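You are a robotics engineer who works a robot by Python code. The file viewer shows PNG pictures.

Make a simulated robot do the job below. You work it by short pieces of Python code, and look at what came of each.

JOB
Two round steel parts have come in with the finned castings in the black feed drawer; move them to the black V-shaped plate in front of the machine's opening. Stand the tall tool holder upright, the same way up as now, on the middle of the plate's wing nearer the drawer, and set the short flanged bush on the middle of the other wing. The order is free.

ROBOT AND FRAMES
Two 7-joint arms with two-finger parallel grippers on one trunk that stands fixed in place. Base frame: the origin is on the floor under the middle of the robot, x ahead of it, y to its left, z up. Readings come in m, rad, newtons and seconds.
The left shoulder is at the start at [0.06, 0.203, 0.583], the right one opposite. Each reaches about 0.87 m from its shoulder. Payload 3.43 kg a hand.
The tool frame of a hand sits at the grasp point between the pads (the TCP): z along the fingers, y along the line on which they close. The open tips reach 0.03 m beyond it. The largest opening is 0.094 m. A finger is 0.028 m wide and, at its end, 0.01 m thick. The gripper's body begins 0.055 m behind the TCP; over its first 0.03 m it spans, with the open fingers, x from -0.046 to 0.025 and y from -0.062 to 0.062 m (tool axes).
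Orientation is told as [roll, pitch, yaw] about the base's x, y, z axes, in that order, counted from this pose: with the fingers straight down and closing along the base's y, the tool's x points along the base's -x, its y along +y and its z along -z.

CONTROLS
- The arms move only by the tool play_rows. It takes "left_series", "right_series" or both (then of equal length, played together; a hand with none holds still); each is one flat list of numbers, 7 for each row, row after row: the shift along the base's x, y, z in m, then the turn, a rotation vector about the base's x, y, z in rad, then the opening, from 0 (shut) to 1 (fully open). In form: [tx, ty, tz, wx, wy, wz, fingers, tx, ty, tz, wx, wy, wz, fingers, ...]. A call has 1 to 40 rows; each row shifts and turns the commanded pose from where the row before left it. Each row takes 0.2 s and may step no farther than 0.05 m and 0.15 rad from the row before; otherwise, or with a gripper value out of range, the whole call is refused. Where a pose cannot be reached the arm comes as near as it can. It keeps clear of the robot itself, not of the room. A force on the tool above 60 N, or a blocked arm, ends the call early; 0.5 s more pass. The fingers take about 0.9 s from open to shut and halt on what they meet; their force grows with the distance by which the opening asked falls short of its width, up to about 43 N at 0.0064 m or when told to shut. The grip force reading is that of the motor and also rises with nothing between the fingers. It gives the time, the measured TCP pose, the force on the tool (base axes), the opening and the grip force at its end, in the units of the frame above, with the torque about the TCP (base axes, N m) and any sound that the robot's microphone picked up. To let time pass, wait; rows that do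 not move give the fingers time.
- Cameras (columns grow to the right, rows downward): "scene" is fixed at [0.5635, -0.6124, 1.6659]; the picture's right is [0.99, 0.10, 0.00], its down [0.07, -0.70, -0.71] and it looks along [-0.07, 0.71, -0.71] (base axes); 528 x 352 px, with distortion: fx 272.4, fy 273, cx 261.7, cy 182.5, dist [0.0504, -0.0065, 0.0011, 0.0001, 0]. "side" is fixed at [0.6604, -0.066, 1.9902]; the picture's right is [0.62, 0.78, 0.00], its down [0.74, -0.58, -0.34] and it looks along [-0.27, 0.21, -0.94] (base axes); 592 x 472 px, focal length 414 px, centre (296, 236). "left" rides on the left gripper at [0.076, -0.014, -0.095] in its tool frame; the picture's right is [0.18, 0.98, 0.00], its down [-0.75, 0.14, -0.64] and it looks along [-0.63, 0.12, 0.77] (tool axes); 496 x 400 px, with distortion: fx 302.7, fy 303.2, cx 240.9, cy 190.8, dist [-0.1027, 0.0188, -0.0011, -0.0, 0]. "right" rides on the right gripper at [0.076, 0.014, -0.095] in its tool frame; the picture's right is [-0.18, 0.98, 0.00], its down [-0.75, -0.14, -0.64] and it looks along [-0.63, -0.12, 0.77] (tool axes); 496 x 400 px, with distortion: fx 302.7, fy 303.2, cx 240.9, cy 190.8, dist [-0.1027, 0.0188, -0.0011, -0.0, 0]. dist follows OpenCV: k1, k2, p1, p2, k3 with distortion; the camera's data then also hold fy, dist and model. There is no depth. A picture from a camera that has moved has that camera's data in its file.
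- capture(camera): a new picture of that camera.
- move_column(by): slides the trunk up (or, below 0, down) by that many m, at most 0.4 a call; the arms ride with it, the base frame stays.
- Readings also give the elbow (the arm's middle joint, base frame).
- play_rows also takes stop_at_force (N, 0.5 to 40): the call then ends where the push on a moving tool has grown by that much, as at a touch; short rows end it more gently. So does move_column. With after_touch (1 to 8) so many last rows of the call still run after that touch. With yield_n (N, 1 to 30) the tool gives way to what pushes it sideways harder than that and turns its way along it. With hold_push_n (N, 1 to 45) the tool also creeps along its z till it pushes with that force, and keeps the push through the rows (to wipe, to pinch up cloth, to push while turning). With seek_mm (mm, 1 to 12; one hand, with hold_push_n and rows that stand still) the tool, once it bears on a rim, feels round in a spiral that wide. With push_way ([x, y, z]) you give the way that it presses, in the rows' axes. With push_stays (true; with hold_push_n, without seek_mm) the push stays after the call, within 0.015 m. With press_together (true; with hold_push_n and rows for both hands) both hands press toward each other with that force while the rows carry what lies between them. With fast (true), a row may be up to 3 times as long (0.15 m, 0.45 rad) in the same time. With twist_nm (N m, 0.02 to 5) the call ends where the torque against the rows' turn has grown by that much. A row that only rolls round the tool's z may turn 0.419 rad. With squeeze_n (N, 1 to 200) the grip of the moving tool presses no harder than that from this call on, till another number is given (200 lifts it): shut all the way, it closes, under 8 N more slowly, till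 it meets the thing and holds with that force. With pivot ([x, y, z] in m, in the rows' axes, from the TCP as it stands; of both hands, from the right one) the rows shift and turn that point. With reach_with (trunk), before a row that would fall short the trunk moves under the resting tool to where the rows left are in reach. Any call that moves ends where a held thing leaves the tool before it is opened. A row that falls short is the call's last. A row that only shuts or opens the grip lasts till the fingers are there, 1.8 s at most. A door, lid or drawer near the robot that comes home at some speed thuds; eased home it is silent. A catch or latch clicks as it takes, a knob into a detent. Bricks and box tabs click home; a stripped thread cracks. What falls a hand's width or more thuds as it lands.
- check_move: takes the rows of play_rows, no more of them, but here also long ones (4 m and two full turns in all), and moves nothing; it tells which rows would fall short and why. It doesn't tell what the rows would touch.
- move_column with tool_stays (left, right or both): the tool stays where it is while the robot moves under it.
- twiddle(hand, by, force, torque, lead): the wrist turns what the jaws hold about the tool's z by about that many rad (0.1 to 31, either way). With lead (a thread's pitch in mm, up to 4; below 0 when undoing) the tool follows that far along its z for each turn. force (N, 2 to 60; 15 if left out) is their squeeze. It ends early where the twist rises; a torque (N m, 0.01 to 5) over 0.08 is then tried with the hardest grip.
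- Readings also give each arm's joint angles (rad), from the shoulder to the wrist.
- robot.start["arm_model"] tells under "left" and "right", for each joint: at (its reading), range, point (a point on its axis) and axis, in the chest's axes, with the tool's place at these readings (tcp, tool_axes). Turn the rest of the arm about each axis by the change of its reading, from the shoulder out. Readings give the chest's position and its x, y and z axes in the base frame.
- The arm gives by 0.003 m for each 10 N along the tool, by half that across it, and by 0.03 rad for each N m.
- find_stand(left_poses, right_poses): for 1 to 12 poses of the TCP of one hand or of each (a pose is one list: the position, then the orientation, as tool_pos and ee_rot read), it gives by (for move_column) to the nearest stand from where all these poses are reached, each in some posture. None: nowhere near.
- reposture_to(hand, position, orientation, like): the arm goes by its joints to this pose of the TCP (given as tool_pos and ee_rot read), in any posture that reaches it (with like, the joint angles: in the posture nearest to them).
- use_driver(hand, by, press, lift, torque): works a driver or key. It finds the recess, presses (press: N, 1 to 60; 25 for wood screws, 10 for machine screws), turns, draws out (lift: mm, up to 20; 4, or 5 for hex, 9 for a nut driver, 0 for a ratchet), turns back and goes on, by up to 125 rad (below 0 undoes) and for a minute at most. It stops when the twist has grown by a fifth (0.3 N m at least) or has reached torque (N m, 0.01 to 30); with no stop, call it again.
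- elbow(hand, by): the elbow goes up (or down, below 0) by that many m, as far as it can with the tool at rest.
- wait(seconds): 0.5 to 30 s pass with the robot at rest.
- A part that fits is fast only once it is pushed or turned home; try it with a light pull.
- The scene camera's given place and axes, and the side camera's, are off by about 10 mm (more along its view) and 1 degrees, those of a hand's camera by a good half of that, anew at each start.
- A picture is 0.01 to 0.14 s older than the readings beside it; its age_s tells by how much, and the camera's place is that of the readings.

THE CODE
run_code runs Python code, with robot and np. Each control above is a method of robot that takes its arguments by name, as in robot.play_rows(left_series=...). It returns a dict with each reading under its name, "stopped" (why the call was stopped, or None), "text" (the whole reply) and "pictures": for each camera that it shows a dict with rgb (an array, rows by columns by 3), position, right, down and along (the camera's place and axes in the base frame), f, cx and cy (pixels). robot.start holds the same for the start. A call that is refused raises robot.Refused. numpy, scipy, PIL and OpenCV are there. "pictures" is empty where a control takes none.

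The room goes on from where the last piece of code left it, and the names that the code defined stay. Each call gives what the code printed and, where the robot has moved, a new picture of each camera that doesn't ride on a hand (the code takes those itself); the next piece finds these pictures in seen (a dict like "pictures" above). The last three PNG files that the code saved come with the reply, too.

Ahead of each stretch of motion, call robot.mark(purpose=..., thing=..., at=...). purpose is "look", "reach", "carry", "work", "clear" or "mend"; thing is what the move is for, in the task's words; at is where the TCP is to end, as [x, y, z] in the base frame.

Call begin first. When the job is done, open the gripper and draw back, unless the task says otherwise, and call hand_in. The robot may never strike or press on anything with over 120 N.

Request:
begin()

```text
The code runs in /workdir/runs/start0.
time_s: 0.0
left_tool_pos: [0.4249, 0.2022, 0.8553]
left_ee_rot: [0.0, 0.002, 0.0]
left_wrist_force: [0.0, -0.1, -0.7]
left_torque: [0.02, -0.07, -0.01]
left_width: 0.0939
left_finger_force: 0.1
left_joint angles: [-0.391, 0.199, 0.045, 1.094, -0.356, 1.977, 0.316]
left_elbow: [0.1548, 0.2779, 0.9067]
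right_tool_pos: [0.4254, -0.2029, 0.8576]
right_ee_rot: [0.0, 0.0, 0.0]
right_wrist_force: [-0.6, -0.1, 0.2]
right_torque: [-0.01, 0.0, 0.02]
right_width: 0.0941
right_finger_force: 0.1
right_joint angles: [-0.812, 0.222, -0.52, 1.091, -0.243, 1.951, 0.216]
right_elbow: [0.1444, -0.2558, 0.9119]
trunk travel left (down, up): [-0.138, 0.112]
chest position: [0.0016, -0.0004, 0.5806]
chest axes: [[1.0, 0.0, -0.002], [0.0, 1.0, -0.0001], [0.002, 0.0001, 1.0]]
at 0 s; pictures: scene, side
```

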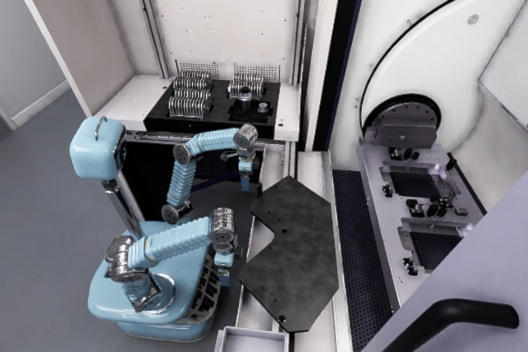

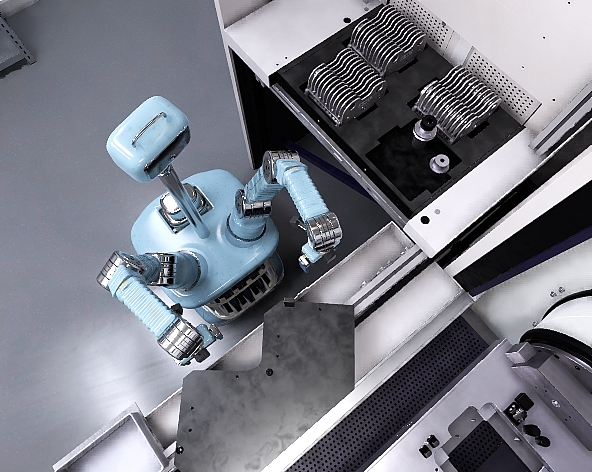

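```python
from PIL import Image
import cv2, pprint
print(robot.start.keys())
pics = robot.start['pictures']
for k,v in pics.items():
    print(k, {a:b for a,b in v.items() if a!='rgb'})
pprint.pprint(robot.start['arm_model'])
def crop(p, box, s, name):
    im = Image.fromarray(p['rgb']).crop(box)
    im = im.resize((im.width*s, im.height*s), Image.BICUBIC)
    im.save(name)
crop(pics['side'], (350,70,510,220), 6, 'a.png')
crop(pics['scene'], (200,60,310,150), 9, 'b.png')
l=robot.capture('left'); r=robot.capture('right')
print({a:b for a,b in l['pictures']['left'].items() if a!='rgb'})
Image.fromarray(np.hstack([l['pictures']['left']['rgb'], r['pictures']['right']['rgb']])).save('c.png')
```

```text
dict_keys(['stopped', 'text', 'time_s', 'left_tool_pos', 'left_ee_rot', 'left_wrist_force', 'left_torque', 'left_width', 'left_finger_force', 'left_joint angles', 'left_elbow', 'right_tool_pos', 'right_ee_rot', 'right_wrist_force', 'right_torque', 'right_width', 'right_finger_force', 'right_joint angles', 'right_elbow', 'trunk travel left (down, up)', 'chest position', 'chest axes', 'pictures', 'arm_model'])
scene {'position': array([ 0.5635, -0.6124,  1.6659]), 'right': array([0.9948, 0.1023, 0.    ]), 'down': array([ 0.0721, -0.7017, -0.7088]), 'along': array([-0.0725,  0.7051, -0.7054]), 'f': 272.4, 'cx': 261.7, 'cy': 182.5, 'fy': 273.0, 'dist': array([ 0.0504, -0.0065,  0.0011,  0.0001,  0.    ]), 'model': 'radial', 'age_s': 0.037}
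right {'position': array([ 0.3478, -0.1892,  0.953 ]), 'right': array([ 1.843e-01,  9.828e-01, -4.000e-04]), 'down': array([ 0.7545, -0.1412,  0.6409]), 'along': array([ 0.6298, -0.1185, -0.7677]), 'f': 302.7, 'cx': 240.9, 'cy': 190.8, 'fy': 303.2, 'dist': array([-0.1027,  0.0188, -0.0011, -0.    ,  0.    ]), 'model': 'radial', 'age_s': 0.049}
left {'position': array([0.3486, 0.1894, 0.9506]), 'right': array([-1.839e-01,  9.829e-01, -1.000e-04]), 'down': array([0.754 , 0.1411, 0.6415]), 'along': array([ 0.6307,  0.1179, -0.767 ]), 'f': 302.7, 'cx': 240.9, 'cy': 190.8, 'fy': 303.2, 'dist': array([-0.1027,  0.0188, -0.0011, -0.    ,  0.    ]), 'model': 'radial', 'age_s': 0.027}
side {'position': array([ 0.6604, -0.066 ,  1.9902]), 'right': array([0.6212, 0.7836, 0.    ]), 'down': array([ 0.7364, -0.5838, -0.3418]), 'along': array([-0.2679,  0.2123, -0.9398]), 'f': 414.2, 'cx': 296.0, 'cy': 236.0, 'age_s': 0.024}
{'left': {'at': [-0.39165,
                 0.19914,
                 0.04538,
                 1.09467,
                 -0.35517,
                 1.97659,
                 0.31643],
          'axis': [[-0.0018, 0.3428, 0.9394],
                   [0.3824, 0.8682, -0.3161],
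                   [-0.181, -0.2651, -0.9471],
                   [0.423, 0.8484, -0.3183],
                   [-0.872, 0.2857, -0.3974],
                   [0.311, 0.9504, 0.0009],
                   [-0.0029, 0.0001, 1.0]],
          'point': [[0.0592, 0.1473, -0.1509],
                    [0.0589, 0.2028, 0.0012],
                    [0.0775, 0.2301, 0.0987],
                    [0.1534, 0.277, 0.3247],
                    [0.2328, 0.2643, 0.3964],
                    [0.4207, 0.2028, 0.482],
                    [0.4209, 0.2028, 0.412]],
          'range': [[-2.25147, 2.25147],
                    [-1.46608, 2.05949],
                    [-2.56563, 2.56563],
                    [0.03491, 2.56563],
                    [-2.86234, 2.86234],
                    [-2.00713, 2.00713],
                    [-3.00197, 3.00197]],
          'slides': [False, False, False, False, False, False, False],
          'tcp': [0.4213, 0.2028, 0.277],
          'tool_axes': [[-1.0, -0.0001, -0.0029],
                        [-0.0001, 1.0, 0.0],
                        [0.0029, -0.0001, -1.0]]},
 'right': {'at': [-0.8121,
                  0.22148,
                  -0.51993,
                  1.09013,
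                  -0.2433,
                  1.95145,
                  0.21642],
           'axis': [[0.0018, 0.343, -0.9394],
                    [-0.7262, 0.6463, 0.2345],
                    [0.1492, -0.1849, 0.9714],
                    [-0.2968, 0.9287, 0.2223],
                    [0.9053, 0.1995, 0.375],
                    [-0.2149, 0.9766, -0.001],
                    [0.0038, -0.0002, -1.0]],
           'point': [[0.0592, -0.1473, -0.1509],
                     [0.0589, -0.2029, 0.0012],
                     [0.0742, -0.2219, 0.1012],
                     [0.1445, -0.2546, 0.3315],
                     [0.2252, -0.2457, 0.4024],
                     [0.4202, -0.2028, 0.4831],
                     [0.4205, -0.2028, 0.4131]],
           'range': [[-2.25147, 2.25147],
                     [-1.46608, 2.05949],
                     [-2.56563, 2.56563],
                     [0.03491, 2.56563],
                     [-2.86234, 2.86234],
                     [-2.00713, 2.00713],
                     [-3.00197, 3.00197]],
           'slides': [False, False, False, False, False, False, False],
           'tcp': [0.421, -0.2028, 0.2781],
           'tool_axes': [[-1.0, -0.0002, -0.0038],
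                         [-0.0002, 1.0, -0.0002],
                         [0.0038, -0.0002, -1.0]]}}
Traceback (most recent call last):
  File "code1", line 15, in <module>
    l=robot.capture('left'); r=robot.capture('right')
TypeError: Robot.__getattr__.<locals>.call() takes 0 positional arguments but 1 was given
at 0 s; pictures: a.png, b.png
```

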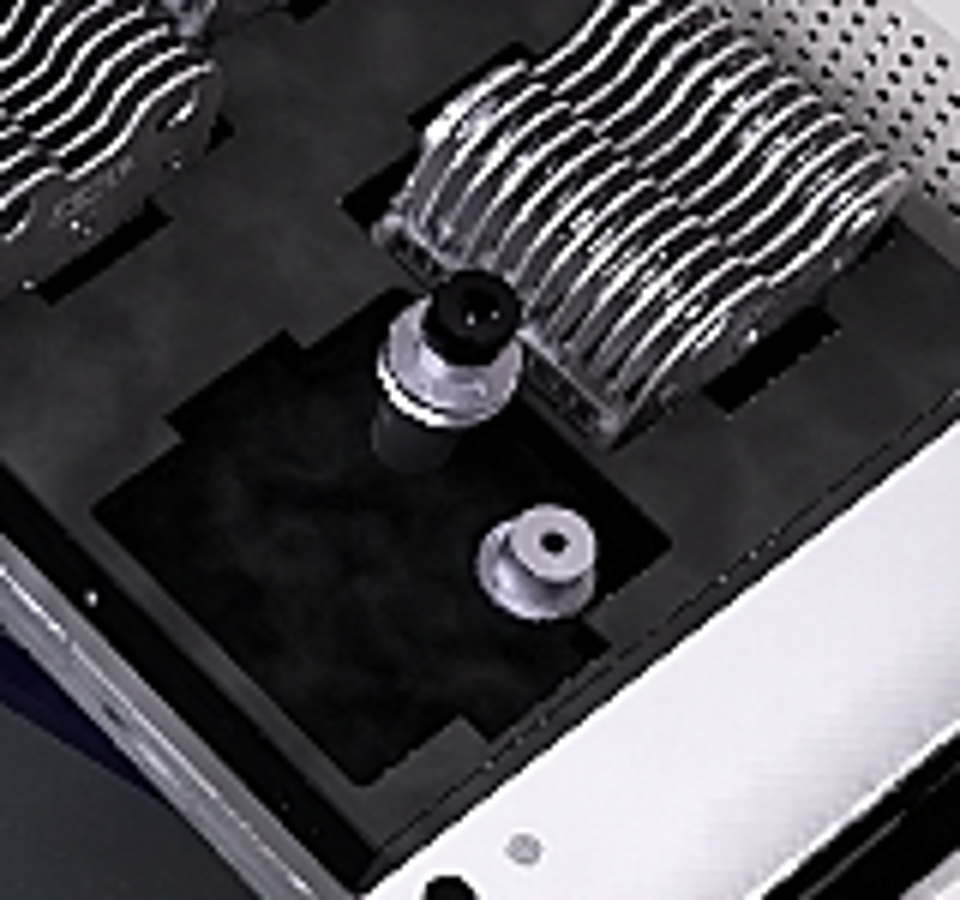

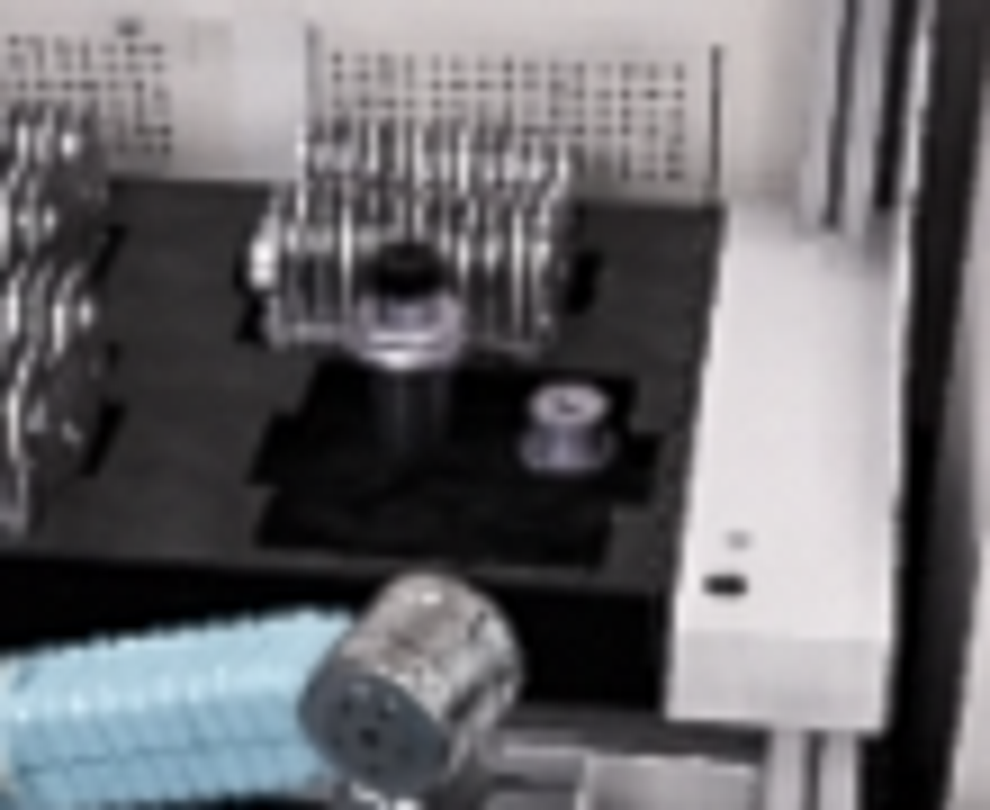

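```python
Image.fromarray(np.hstack([pics['left']['rgb'], pics['right']['rgb']])).resize((1984,800),Image.BICUBIC).save('c.png')
crop(pics['side'], (150,270,400,472), 5, 'a.png')
crop(pics['scene'], (200,160,370,345), 6, 'b.png')
```

```text
at 0 s; pictures: c.png, a.png, b.png
```

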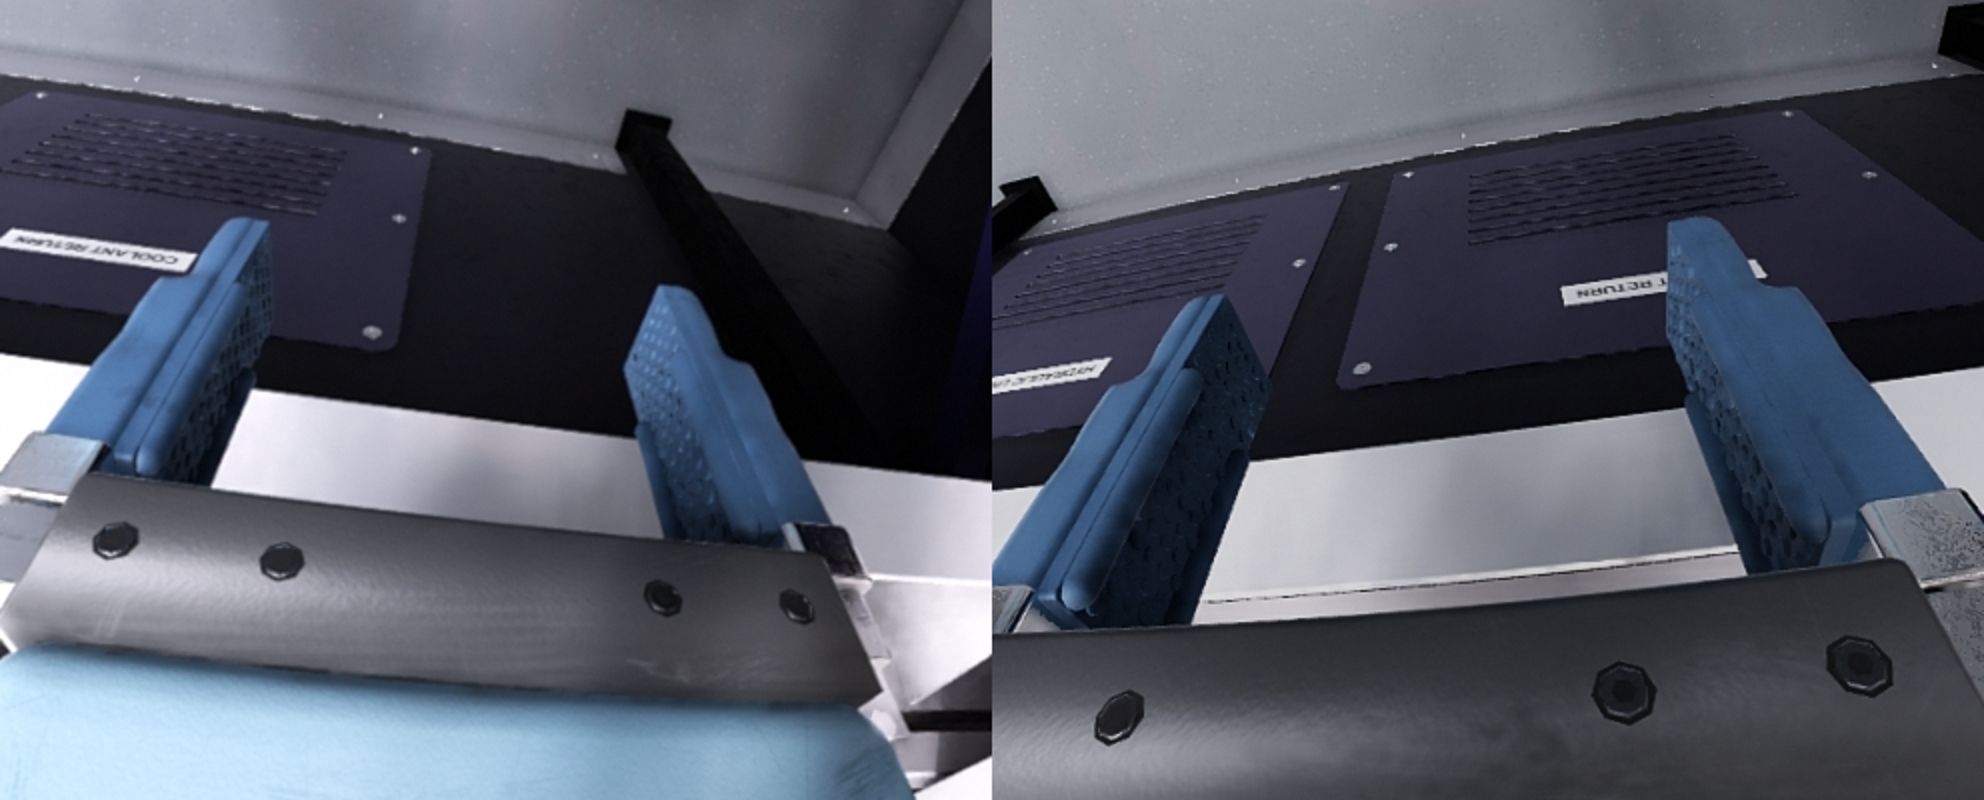

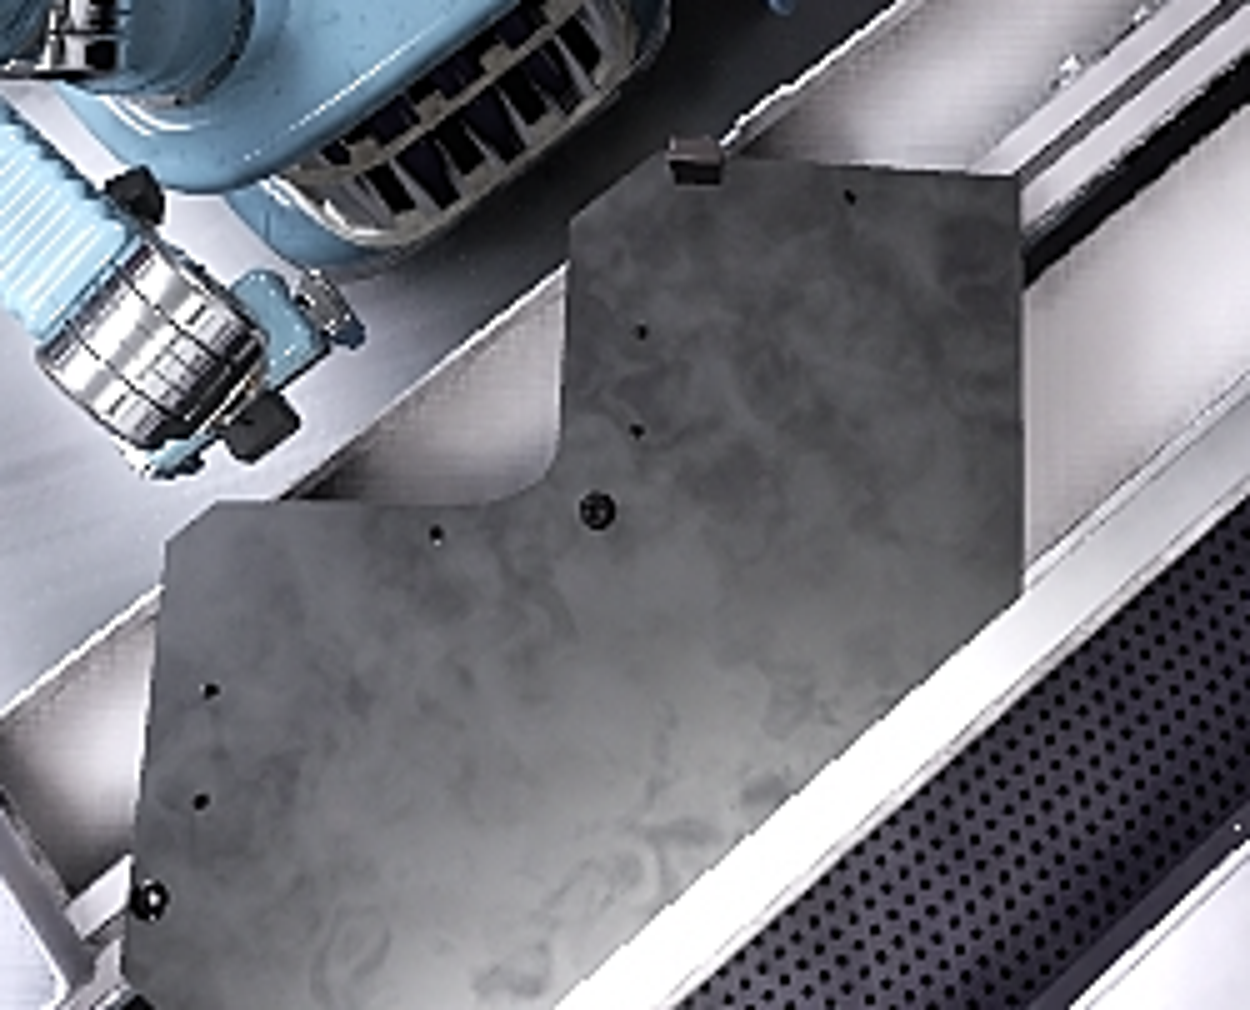

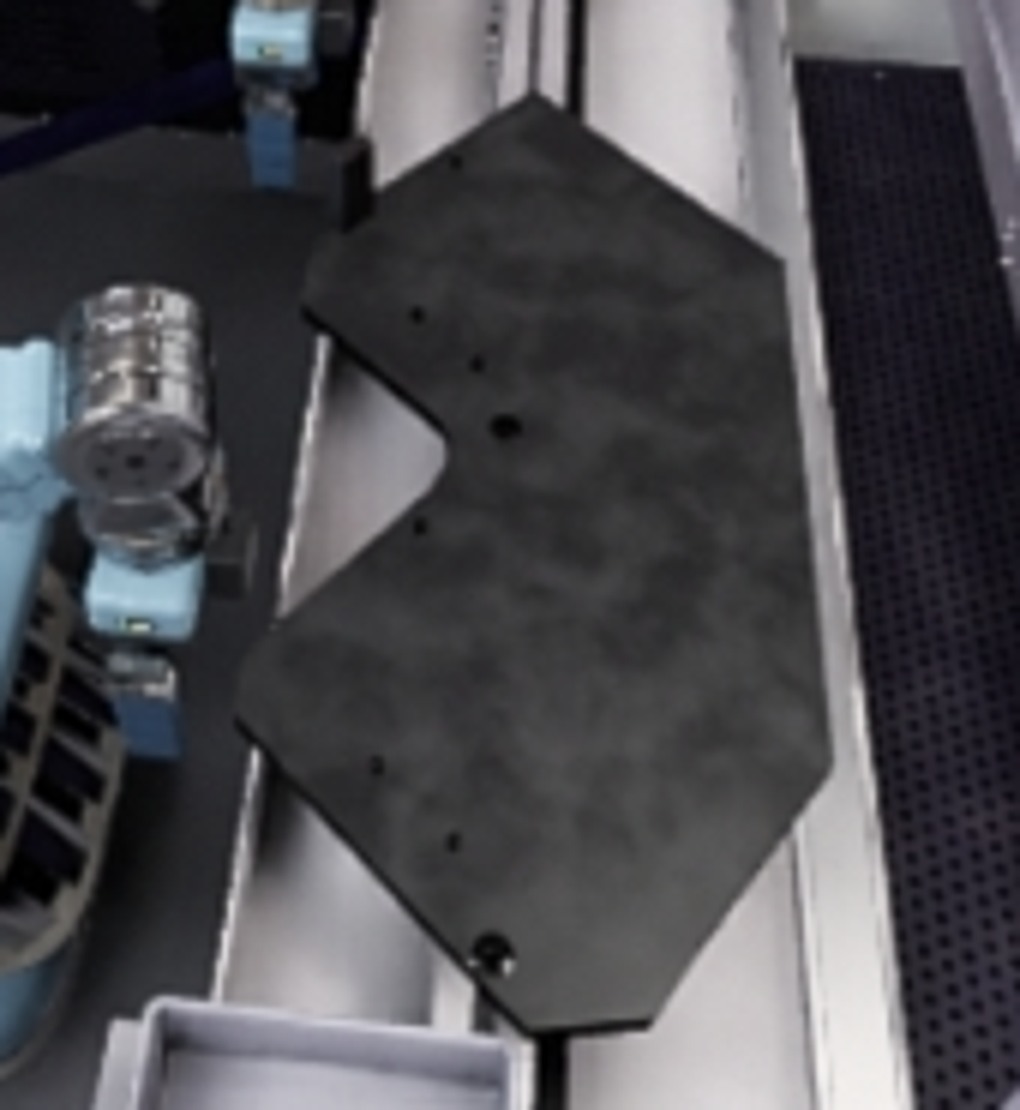

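```python
def ray(p,u,v):
    fx=p['f']; fy=p.get('fy',fx)
    if 'dist' in p and p['dist'] is not None:
        K=np.array([[fx,0,p['cx']],[0,fy,p['cy']],[0,0,1.]])
        x,y=cv2.undistortPoints(np.array([[[u,v]]],float),K,np.array(p['dist'],float))[0,0]
    else:
        x=(u-p['cx'])/fx; y=(v-p['cy'])/fy
    d=np.array(p['along'])+x*np.array(p['right'])+y*np.array(p['down'])
    return np.array(p['position']), d/np.linalg.norm(d)
def proj(p,X):
    X=np.atleast_2d(X)-np.array(p['position'])
    c=np.stack([X@p['right'],X@p['down'],X@p['along']],1)
    fx=p['f']; fy=p.get('fy',fx)
    K=np.array([[fx,0,p['cx']],[0,fy,p['cy']],[0,0,1.]])
    d=np.array(p.get('dist',np.zeros(5)),float)
    return cv2.projectPoints(c,np.zeros(3),np.zeros(3),K,d)[0][:,0]
def tri(*obs):
    A=np.zeros((3,3));b=np.zeros(3);rs=[]
    for p,u,v in obs:
        o,d=ray(p,u,v);M=np.eye(3)-np.outer(d,d);A+=M;b+=M@o;rs.append((o,M))
    X=np.linalg.solve(A,b)
    return X,[round(float(np.linalg.norm(M@(X-o))),4) for o,M in rs]
def onz(p,u,v,z):
    o,d=ray(p,u,v); return o+d*(z-o[2])/d[2]
np.set_printoptions(precision=4,suppress=True,linewidth=160)
S=pics['side'];C=pics['scene']
sa=lambda x,y:(S,150+x/5-.5,270+y/5-.5)
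cb=lambda x,y:(C,200+x/6-.5,160+y/6-.5)
platepairs={'farcorner':((1019,177),(535,91)),'corner2':((1023,597),(783,262)),'hole1':((850,197),(456,161)),'hole2':((642,331),(417,315)),'hole3':((637,431),(477,362)),
'bolt':((597,510),(506,426)),'hole4':((436,533),(420,526)),'hole5':((211,690),(377,766)),'hole6':((201,801),(453,842)),'bolt2':((148,899),(492,952)),'c3':((571,222),(303,303)),'c4':((166,543),(235,712))}
for k,(a,b) in platepairs.items(): print(k,*tri(sa(*a),cb(*b)))
sa2=lambda x,y:(S,350+x/6-.5,70+y/6-.5)
cb2=lambda x,y:(C,200+x/9-.5,60+y/9-.5)
dp={'bushtop':((553,542),(569,404)),'holdertop':((476,308),(407,262)),'blackhole':((450,893),(725,584)),'greyhole':((524,849),(738,540)),'pocketFL':((92,513),(257,543)),'pocketFR':((365,787),(606,565)),'pocketBR':((672,545),(636,379))}
for k,(a,b) in dp.items(): print(k,*tri(sa2(*a),cb2(*b)))
for h in ('left','right'):
    t=np.array(robot.start[h+'_tool_pos'])
    tips=[t+[0,s*.052,-.03] for s in (1,-1)]
    print(h,proj(S,tips),proj(C,tips))
crop(S,(0,0,592,472),3,'a.png');crop(C,(0,0,528,352),3,'b.png')
```

```text
farcorner [0.5932 0.1713 0.935 ] [0.0043, 0.0043]
corner2 [0.7447 0.0409 0.9336] [0.0061, 0.0061]
hole1 [0.5472 0.0961 0.9413] [0.0051, 0.0051]
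hole2 [ 0.5338 -0.0269  0.9404] [0.0056, 0.0056]
hole3 [ 0.5699 -0.0578  0.9422] [0.006, 0.006]
bolt [ 0.5872 -0.0953  0.9379] [0.0055, 0.0055]
hole4 [ 0.5471 -0.1623  0.9402] [0.0061, 0.0061]
hole5 [ 0.5379 -0.286   0.9384] [0.0064, 0.0064]
hole6 [ 0.5745 -0.3158  0.9379] [0.0066, 0.0066]
bolt2 [ 0.5936 -0.3577  0.9353] [0.0064, 0.0064]
c3 [ 0.468  -0.0223  0.9371] [0.0058, 0.0058]
c4 [ 0.4697 -0.2673  0.938 ] [0.0063, 0.0063]
bushtop [0.4447 0.6199 0.9805] [0.0028, 0.0028]
holdertop [0.3554 0.6282 1.0539] [0.0019, 0.0019]
blackhole [0.5402 0.4627 0.9726] [0.0029, 0.0029]
greyhole [0.5451 0.5031 0.9733] [0.0034, 0.0034]
pocketFL [0.3    0.4626 0.9806] [0.0032, 0.0032]
pocketFR [0.4797 0.4668 0.977 ] [0.0035, 0.0035]
pocketBR [0.4782 0.6689 0.9709] [0.003, 0.003]
left [[331.3488 248.7749]
 [303.9559 269.9006]] [[250.6545 177.4928]
 [247.3998 194.6409]]
right [[218.6214 335.7273]
 [186.8289 360.2463]] [[235.066  259.6169]
 [229.2364 290.157 ]]
at 0 s; pictures: a.png, b.png
```

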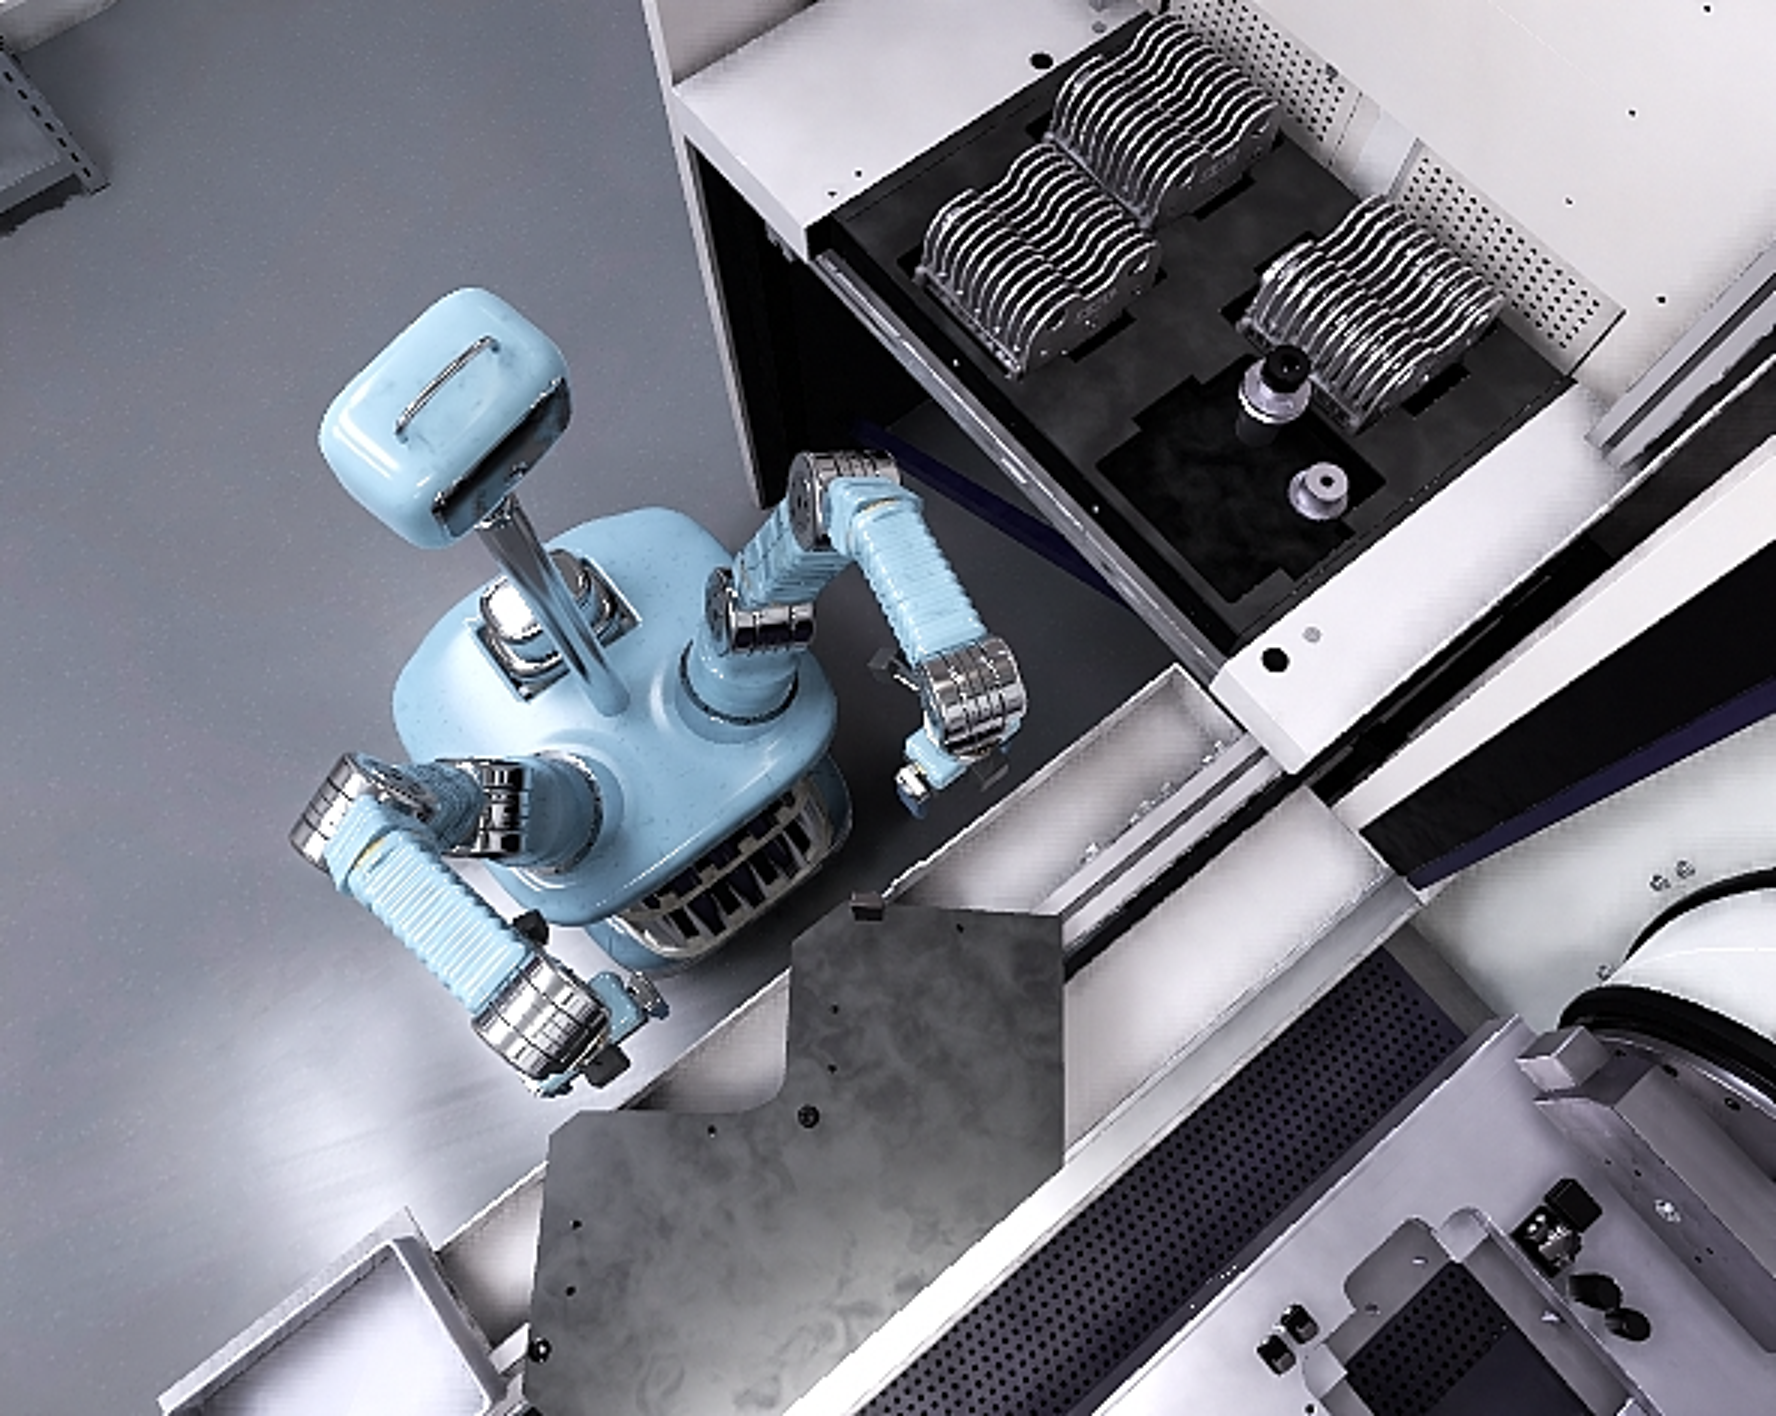

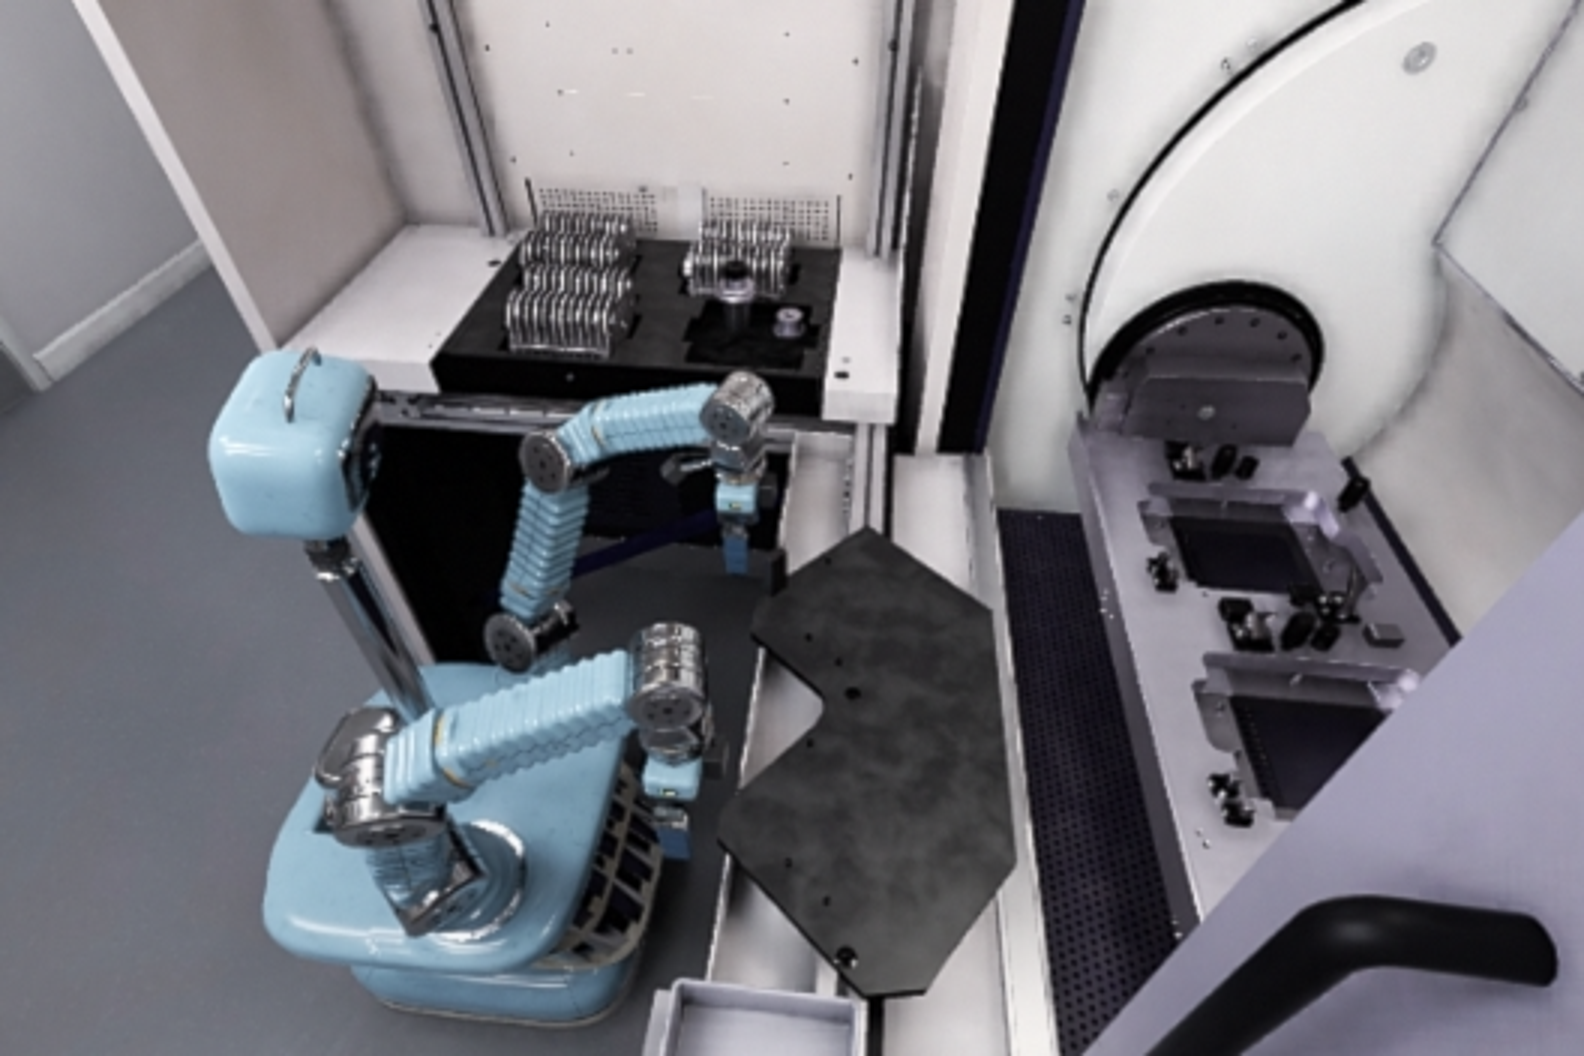

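```python
from scipy.spatial.transform import Rotation as Rot
from PIL import ImageDraw
AM=robot.start['arm_model']
def fk(h,q,chest_p,chest_ax=np.eye(3)):
    m=AM[h];R=np.eye(3);t=np.zeros(3);P=[];A=[]
    for i in range(7):
        p=np.array(m['point'][i]);a=np.array(m['axis'][i]);a=a/np.linalg.norm(a)
        P.append(R@p+t);A.append(R@a)
        Ri=Rot.from_rotvec(a*(q[i]-m['at'][i])).as_matrix()
        t=R@(p-Ri@p)+t;R=R@Ri
    tcp=R@np.array(m['tcp'])+t;T=R@np.array(m['tool_axes']).T
    Cx=np.array(chest_ax).T;cp=np.array(chest_p)
    return Cx@tcp+cp,Cx@T,np.array(P)@Cx.T+cp,np.array(A)@Cx.T
st=robot.start
FK0={}
for h in ('left','right'):
    FK0[h]=fk(h,st[h+'_joint angles'],st['chest position'],st['chest axes'])
    print(FK0[h][0],st[h+'_tool_pos']);print(FK0[h][2])
def view(p,box,s,name=None,pts=None,lines=None,gamma=1.0,grid=0):
    a=(255*(p['rgb']/255.)**gamma).astype(np.uint8)
    im=Image.fromarray(a).crop(box);im=im.resize((im.width*s,im.height*s),Image.BICUBIC)
    d=ImageDraw.Draw(im)
    f=lambda uv:((uv[0]+.5-box[0])*s,(uv[1]+.5-box[1])*s)
    if pts is not None:
        for uv in proj(p,np.array(pts,float)):
            x,y=f(uv);d.ellipse([x-3,y-3,x+3,y+3],outline=(255,0,0))
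    if lines is not None:
        for L in lines:
            d.line([f(uv) for uv in proj(p,np.array(L,float))],fill=(255,255,0))
    if name: im.save(name)
    return im
lines=[];pts=[]
for h in FK0:
    tcp,T,P,A=FK0[h]
    for i in (1,3,5):
        lines.append([P[i]-.045*A[i],P[i]+.045*A[i]]);pts.append(P[i])
    t=np.array(st[h+'_tool_pos'])
    for s in (1,-1):
        lines.append([t+[x,s*y,-.03] for x,y in ((-.014,.047),(.014,.047),(.014,.057),(-.014,.057),(-.014,.047))])
view(C,(95,110,275,320),6,'a.png',pts,lines)
view(S,(85,140,355,375),5,'b.png',pts,lines)
```

```text
[0.4235 0.203  0.8568] [0.4249, 0.2022, 0.8553]
[[0.0605 0.1469 0.4296]
 [0.0605 0.2024 0.5817]
 [0.0793 0.2297 0.6791]
 [0.1556 0.2767 0.9049]
 [0.2352 0.2641 0.9765]
 [0.4233 0.2029 1.0618]
 [0.4234 0.2029 0.9918]]
[ 0.4233 -0.203   0.8575] [0.4254, -0.2029, 0.8576]
[[ 0.0605 -0.1477  0.4296]
 [ 0.0605 -0.2033  0.5817]
 [ 0.076  -0.2223  0.6817]
 [ 0.1469 -0.2548  0.9118]
 [ 0.2278 -0.2459  0.9825]
 [ 0.4231 -0.2029  1.0625]
 [ 0.4232 -0.2029  0.9925]]
at 0 s; pictures: a.png, b.png
```

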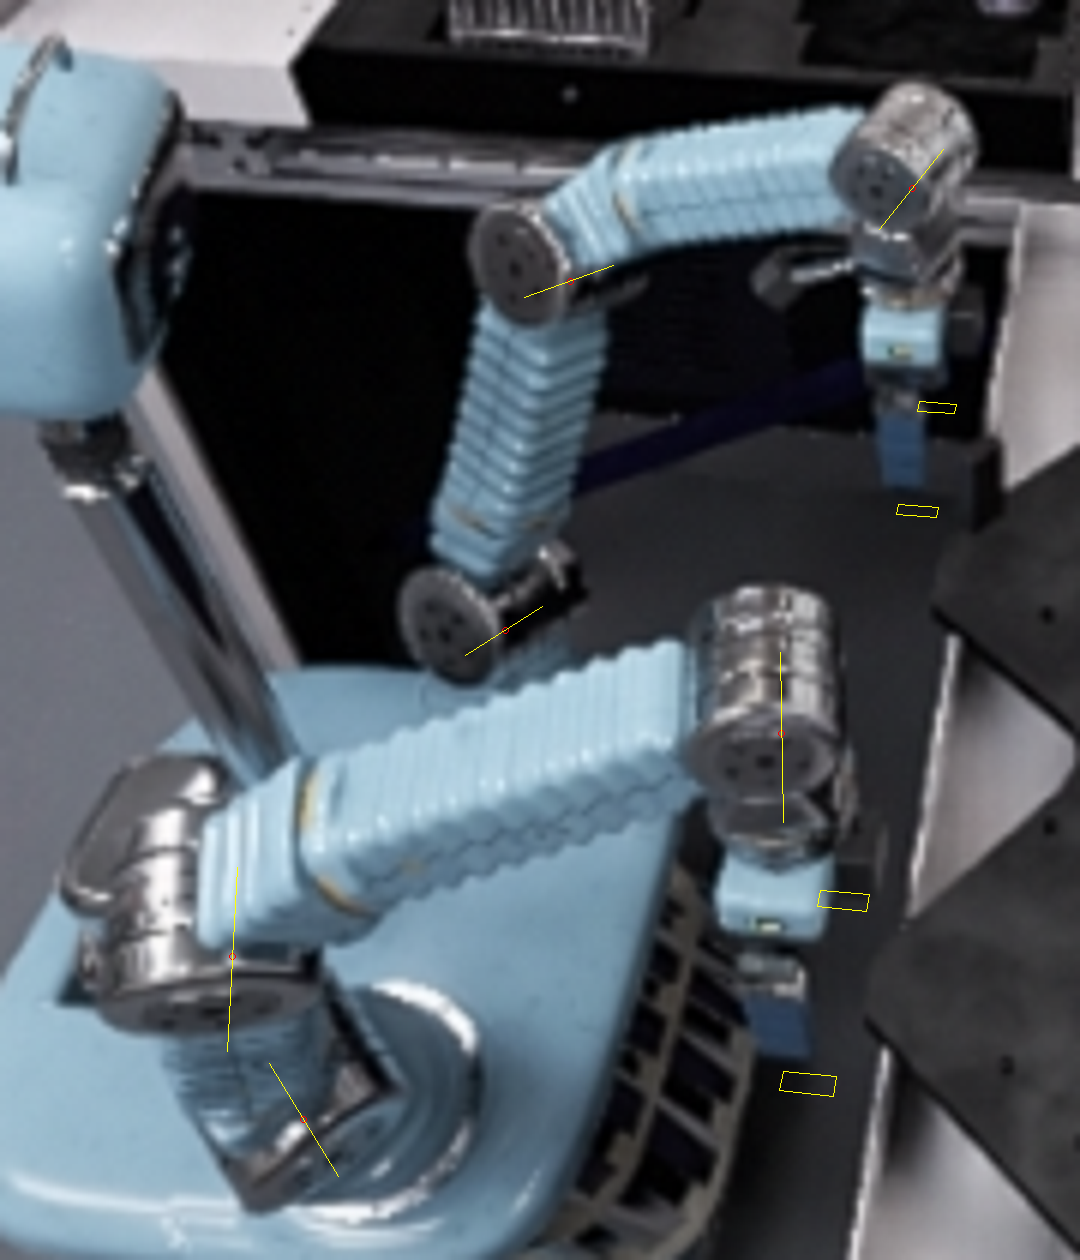

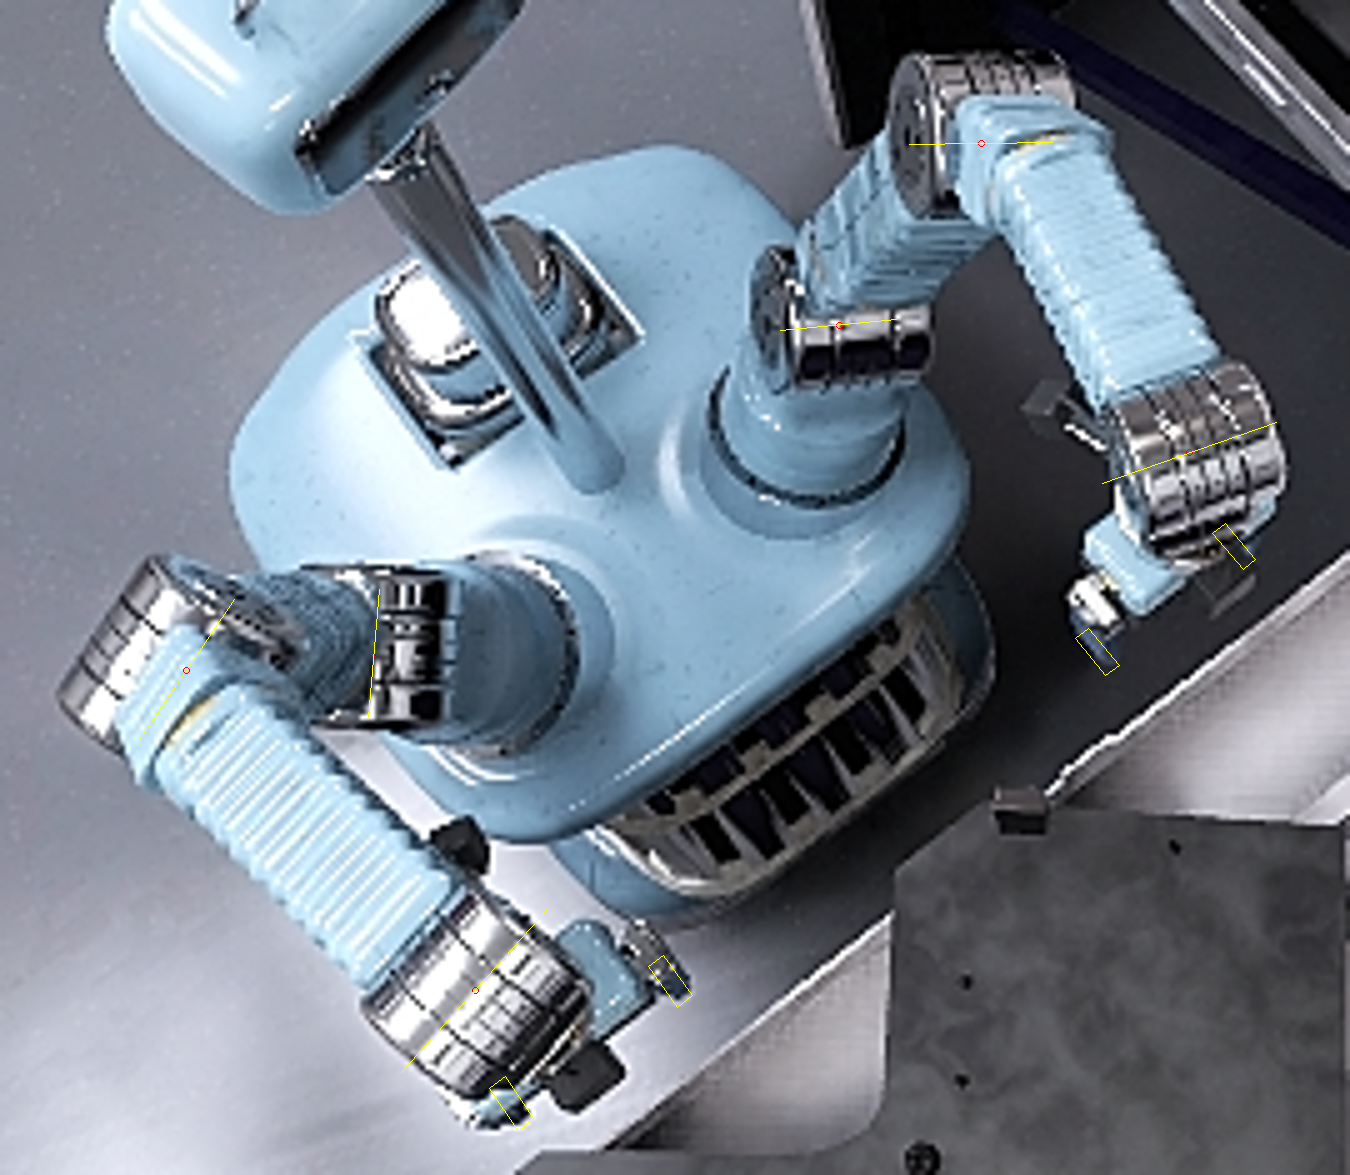

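```python
from scipy.optimize import least_squares
def adj(p,x):
    q=dict(p);R=Rot.from_rotvec(x[3:6]).as_matrix()
    q['position']=np.array(p['position'])+x[:3]
    for k in('right','down','along'): q[k]=R@np.array(p[k])
    return q
cu=lambda x,y:np.array([95+x/6-.5,110+y/6-.5]); su=lambda x,y:np.array([85+x/5-.5,140+y/5-.5])
PP=[(sa(*a)[1:],cb(*b)[1:]) for k,(a,b) in platepairs.items() if 'bolt' not in k and k!='corner2']
DP=[(sa2(*a)[1:],cb2(*b)[1:]) for k,(a,b) in dp.items()]
s3=lambda x,y:(x/3-.5,y/3-.5)
DP+=[(s3(1041,61),s3(494,262)),(s3(1662,299),s3(850,177)),(s3(1633,112),s3(786,101)),(s3(1569,201),s3(786,163)),(s3(1707,8),s3(786,35))]
tl=np.array(st['left_tool_pos']);tr=np.array(st['right_tool_pos'])
def res(x,verbose=False):
    c=adj(C,x[:6]);s=adj(S,x[6:12]);d2,d4,d6,zp=x[12:16]
    _,_,PL,AL=FK0['left'];_,_,PR,AR=FK0['right']
    r=[]
    for X,uv,w in [(PL[5]-d6*AL[5],cu(877,190),.6),(PL[3]-d4*AL[3],cu(516,268),.6),(PL[1]-d2*AL[1],cu(445,634),.6),(PR[5]-d6*AR[5],cu(766,762),.7),(PR[3]-d4*AR[3],cu(215,1008),.8),(tl+[0,-.057,-.03],cu(902,487),.8),(tr+[0,-.057,-.03],cu(783,1059),.8)]:
        r+=list((proj(c,X)[0]-uv)/w)
    for X,uv,w in [(PL[3]-d4*AL[3],su(912,136),.7),(PL[1]-d2*AL[1],su(768,322),.7),(PL[5],su(1200,455),1.2),(PR[5],su(478,995),1.2),(tl+[0,-.052,-.03],su(1103,645),1.2),(tr+[0,.052,-.03],su(675,977),1.2)]:
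        r+=list((proj(s,X)[0]-uv)/w)
    if verbose: print(np.round(r,1))
    for i,(a,b) in enumerate(PP+DP):
        X,_=tri((s,*a),(c,*b))
        rr=list((proj(s,X)[0]-a)/.4)+list((proj(c,X)[0]-b)/.4)
        if i<len(PP): rr.append((X[2]-zp)/.002)
        r+=rr
        if verbose: print(X,np.round(rr,1))
    r+=list(x[0:3]/.008)+list(x[3:6]/.012)+list(x[6:9]/.008)+list(x[9:12]/.012)+[(d2-.055)/.01,(d4-.043)/.01,(d6-.034)/.005]
    return np.array(r)
x0=np.r_[np.zeros(12),.055,.043,.034,.94]
sol=least_squares(res,x0,x_scale=.01);XC=sol.x;print(XC);res(XC,True)
C2=adj(C,XC[:6]);S2=adj(S,XC[6:12])
def ortho(p,x0,x1,y0,y1,z,ppm=1500,gamma=1,step=.05):
    xs=np.arange(x0,x1,1/ppm);ys=np.arange(y1,y0,-1/ppm)
    X,Y=np.meshgrid(xs,ys);uv=proj(p,np.stack([X.ravel(),Y.ravel(),np.full(X.size,z)],1)).reshape(*X.shape,2).astype(np.float32)
    a=(255*(p['rgb']/255.)**gamma).astype(np.uint8)
    im=Image.fromarray(cv2.remap(a,uv[...,0],uv[...,1],cv2.INTER_CUBIC));d=ImageDraw.Draw(im)
    for x in np.arange(np.ceil(x0/step)*step,x1,step):
        d.text(((x-x0)*ppm,2),'%.2f'%x,fill=(255,0,0))
        for y in np.arange(np.ceil(y0/step)*step,y1,step):
            u,v=(x-x0)*ppm,(y1-y)*ppm;d.line([u-3,v,u+3,v],fill=(255,255,0));d.line([u,v-3,u,v+3],fill=(255,255,0));d.text((2,v),'%.2f'%y,fill=(255,0,0))
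    return im
def hcat(ims,name):
    W=sum(i.width for i in ims);H=max(i.height for i in ims);o=Image.new('RGB',(W,H));x=0
    for i in ims:o.paste(i,(x,0));x+=i.width
    o.save(name)
hcat([ortho(C2,.4,.85,-.48,.22,XC[15]),ortho(S2,.4,.85,-.48,.22,XC[15])],'a.png')
hcat([view(S2,(395,100,475,190),10,gamma=.5),view(C2,(225,78,285,128),15,gamma=.5)],'b.png')
```

```text
[ 0.0066 -0.0093 -0.0062 -0.0043 -0.0076  0.0052 -0.0066  0.0052 -0.0043 -0.0075 -0.0054 -0.0017  0.0561  0.0444  0.0344  0.9189]
[ 0.3  0.4  0.3  0.3  0.1  0.1  0.  -0.1 -0.6  0.1  0.8  0.7  1.3 -0.3  0.  -0.1  0.   0.1 -0.9 -1.3 -0.1 -0.7 -0.2  0.1 -0.1  0. ]
[0.5969 0.1709 0.9153] [ 0.3  0.5 -0.4 -0.1 -1.8]
[0.5503 0.0952 0.921 ] [-0.1 -0.  -0.  -0.   1. ]
[ 0.5368 -0.0294  0.9201] [-0.1 -0.1  0.  -0.   0.6]
[ 0.5735 -0.0609  0.9226] [-0.2 -0.3  0.2  0.   1.9]
[ 0.5505 -0.1669  0.9205] [-0.1 -0.1  0.  -0.   0.8]
[ 0.5414 -0.2925  0.919 ] [ 0.1  0.1 -0.2 -0.1  0. ]
[ 0.5787 -0.3229  0.9197] [ 0.   0.  -0.1 -0.   0.4]
[ 0.47   -0.0244  0.9154] [-0.2 -0.3  0.2  0.  -1.8]
[ 0.4719 -0.2733  0.9166] [ 0.   0.1 -0.1 -0.  -1.2]
[0.4455 0.6248 0.9587] [-0.   0.1 -0.  -0. ]
[0.3544 0.6342 1.0319] [ 0.3  0.6 -0.4 -0.1]
[0.5425 0.4658 0.9523] [ 0.3  0.6 -0.4 -0.1]
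[0.5474 0.5065 0.9529] [ 0.   0.2 -0.1 -0. ]
[0.2986 0.4674 0.9569] [-0.   0.1 -0.  -0. ]
[0.4811 0.4704 0.9558] [-0.1  0.1 -0.  -0. ]
[0.4795 0.6738 0.9495] [-0.2 -0.1  0.1  0. ]
[-0.1151  0.7574  0.9505] [ 0.   0.2 -0.1 -0. ]
[0.5244 0.902  1.0798] [-0.2 -0.1  0.1  0. ]
[0.4081 0.8999 1.1985] [-0.2 -0.1  0.1  0. ]
[0.4086 0.8979 1.1   ] [-0.   0.2 -0.1 -0. ]
[0.407  0.9041 1.2925] [-0.2 -0.1  0.1  0. ]
at 0 s; pictures: a.png, b.png
```

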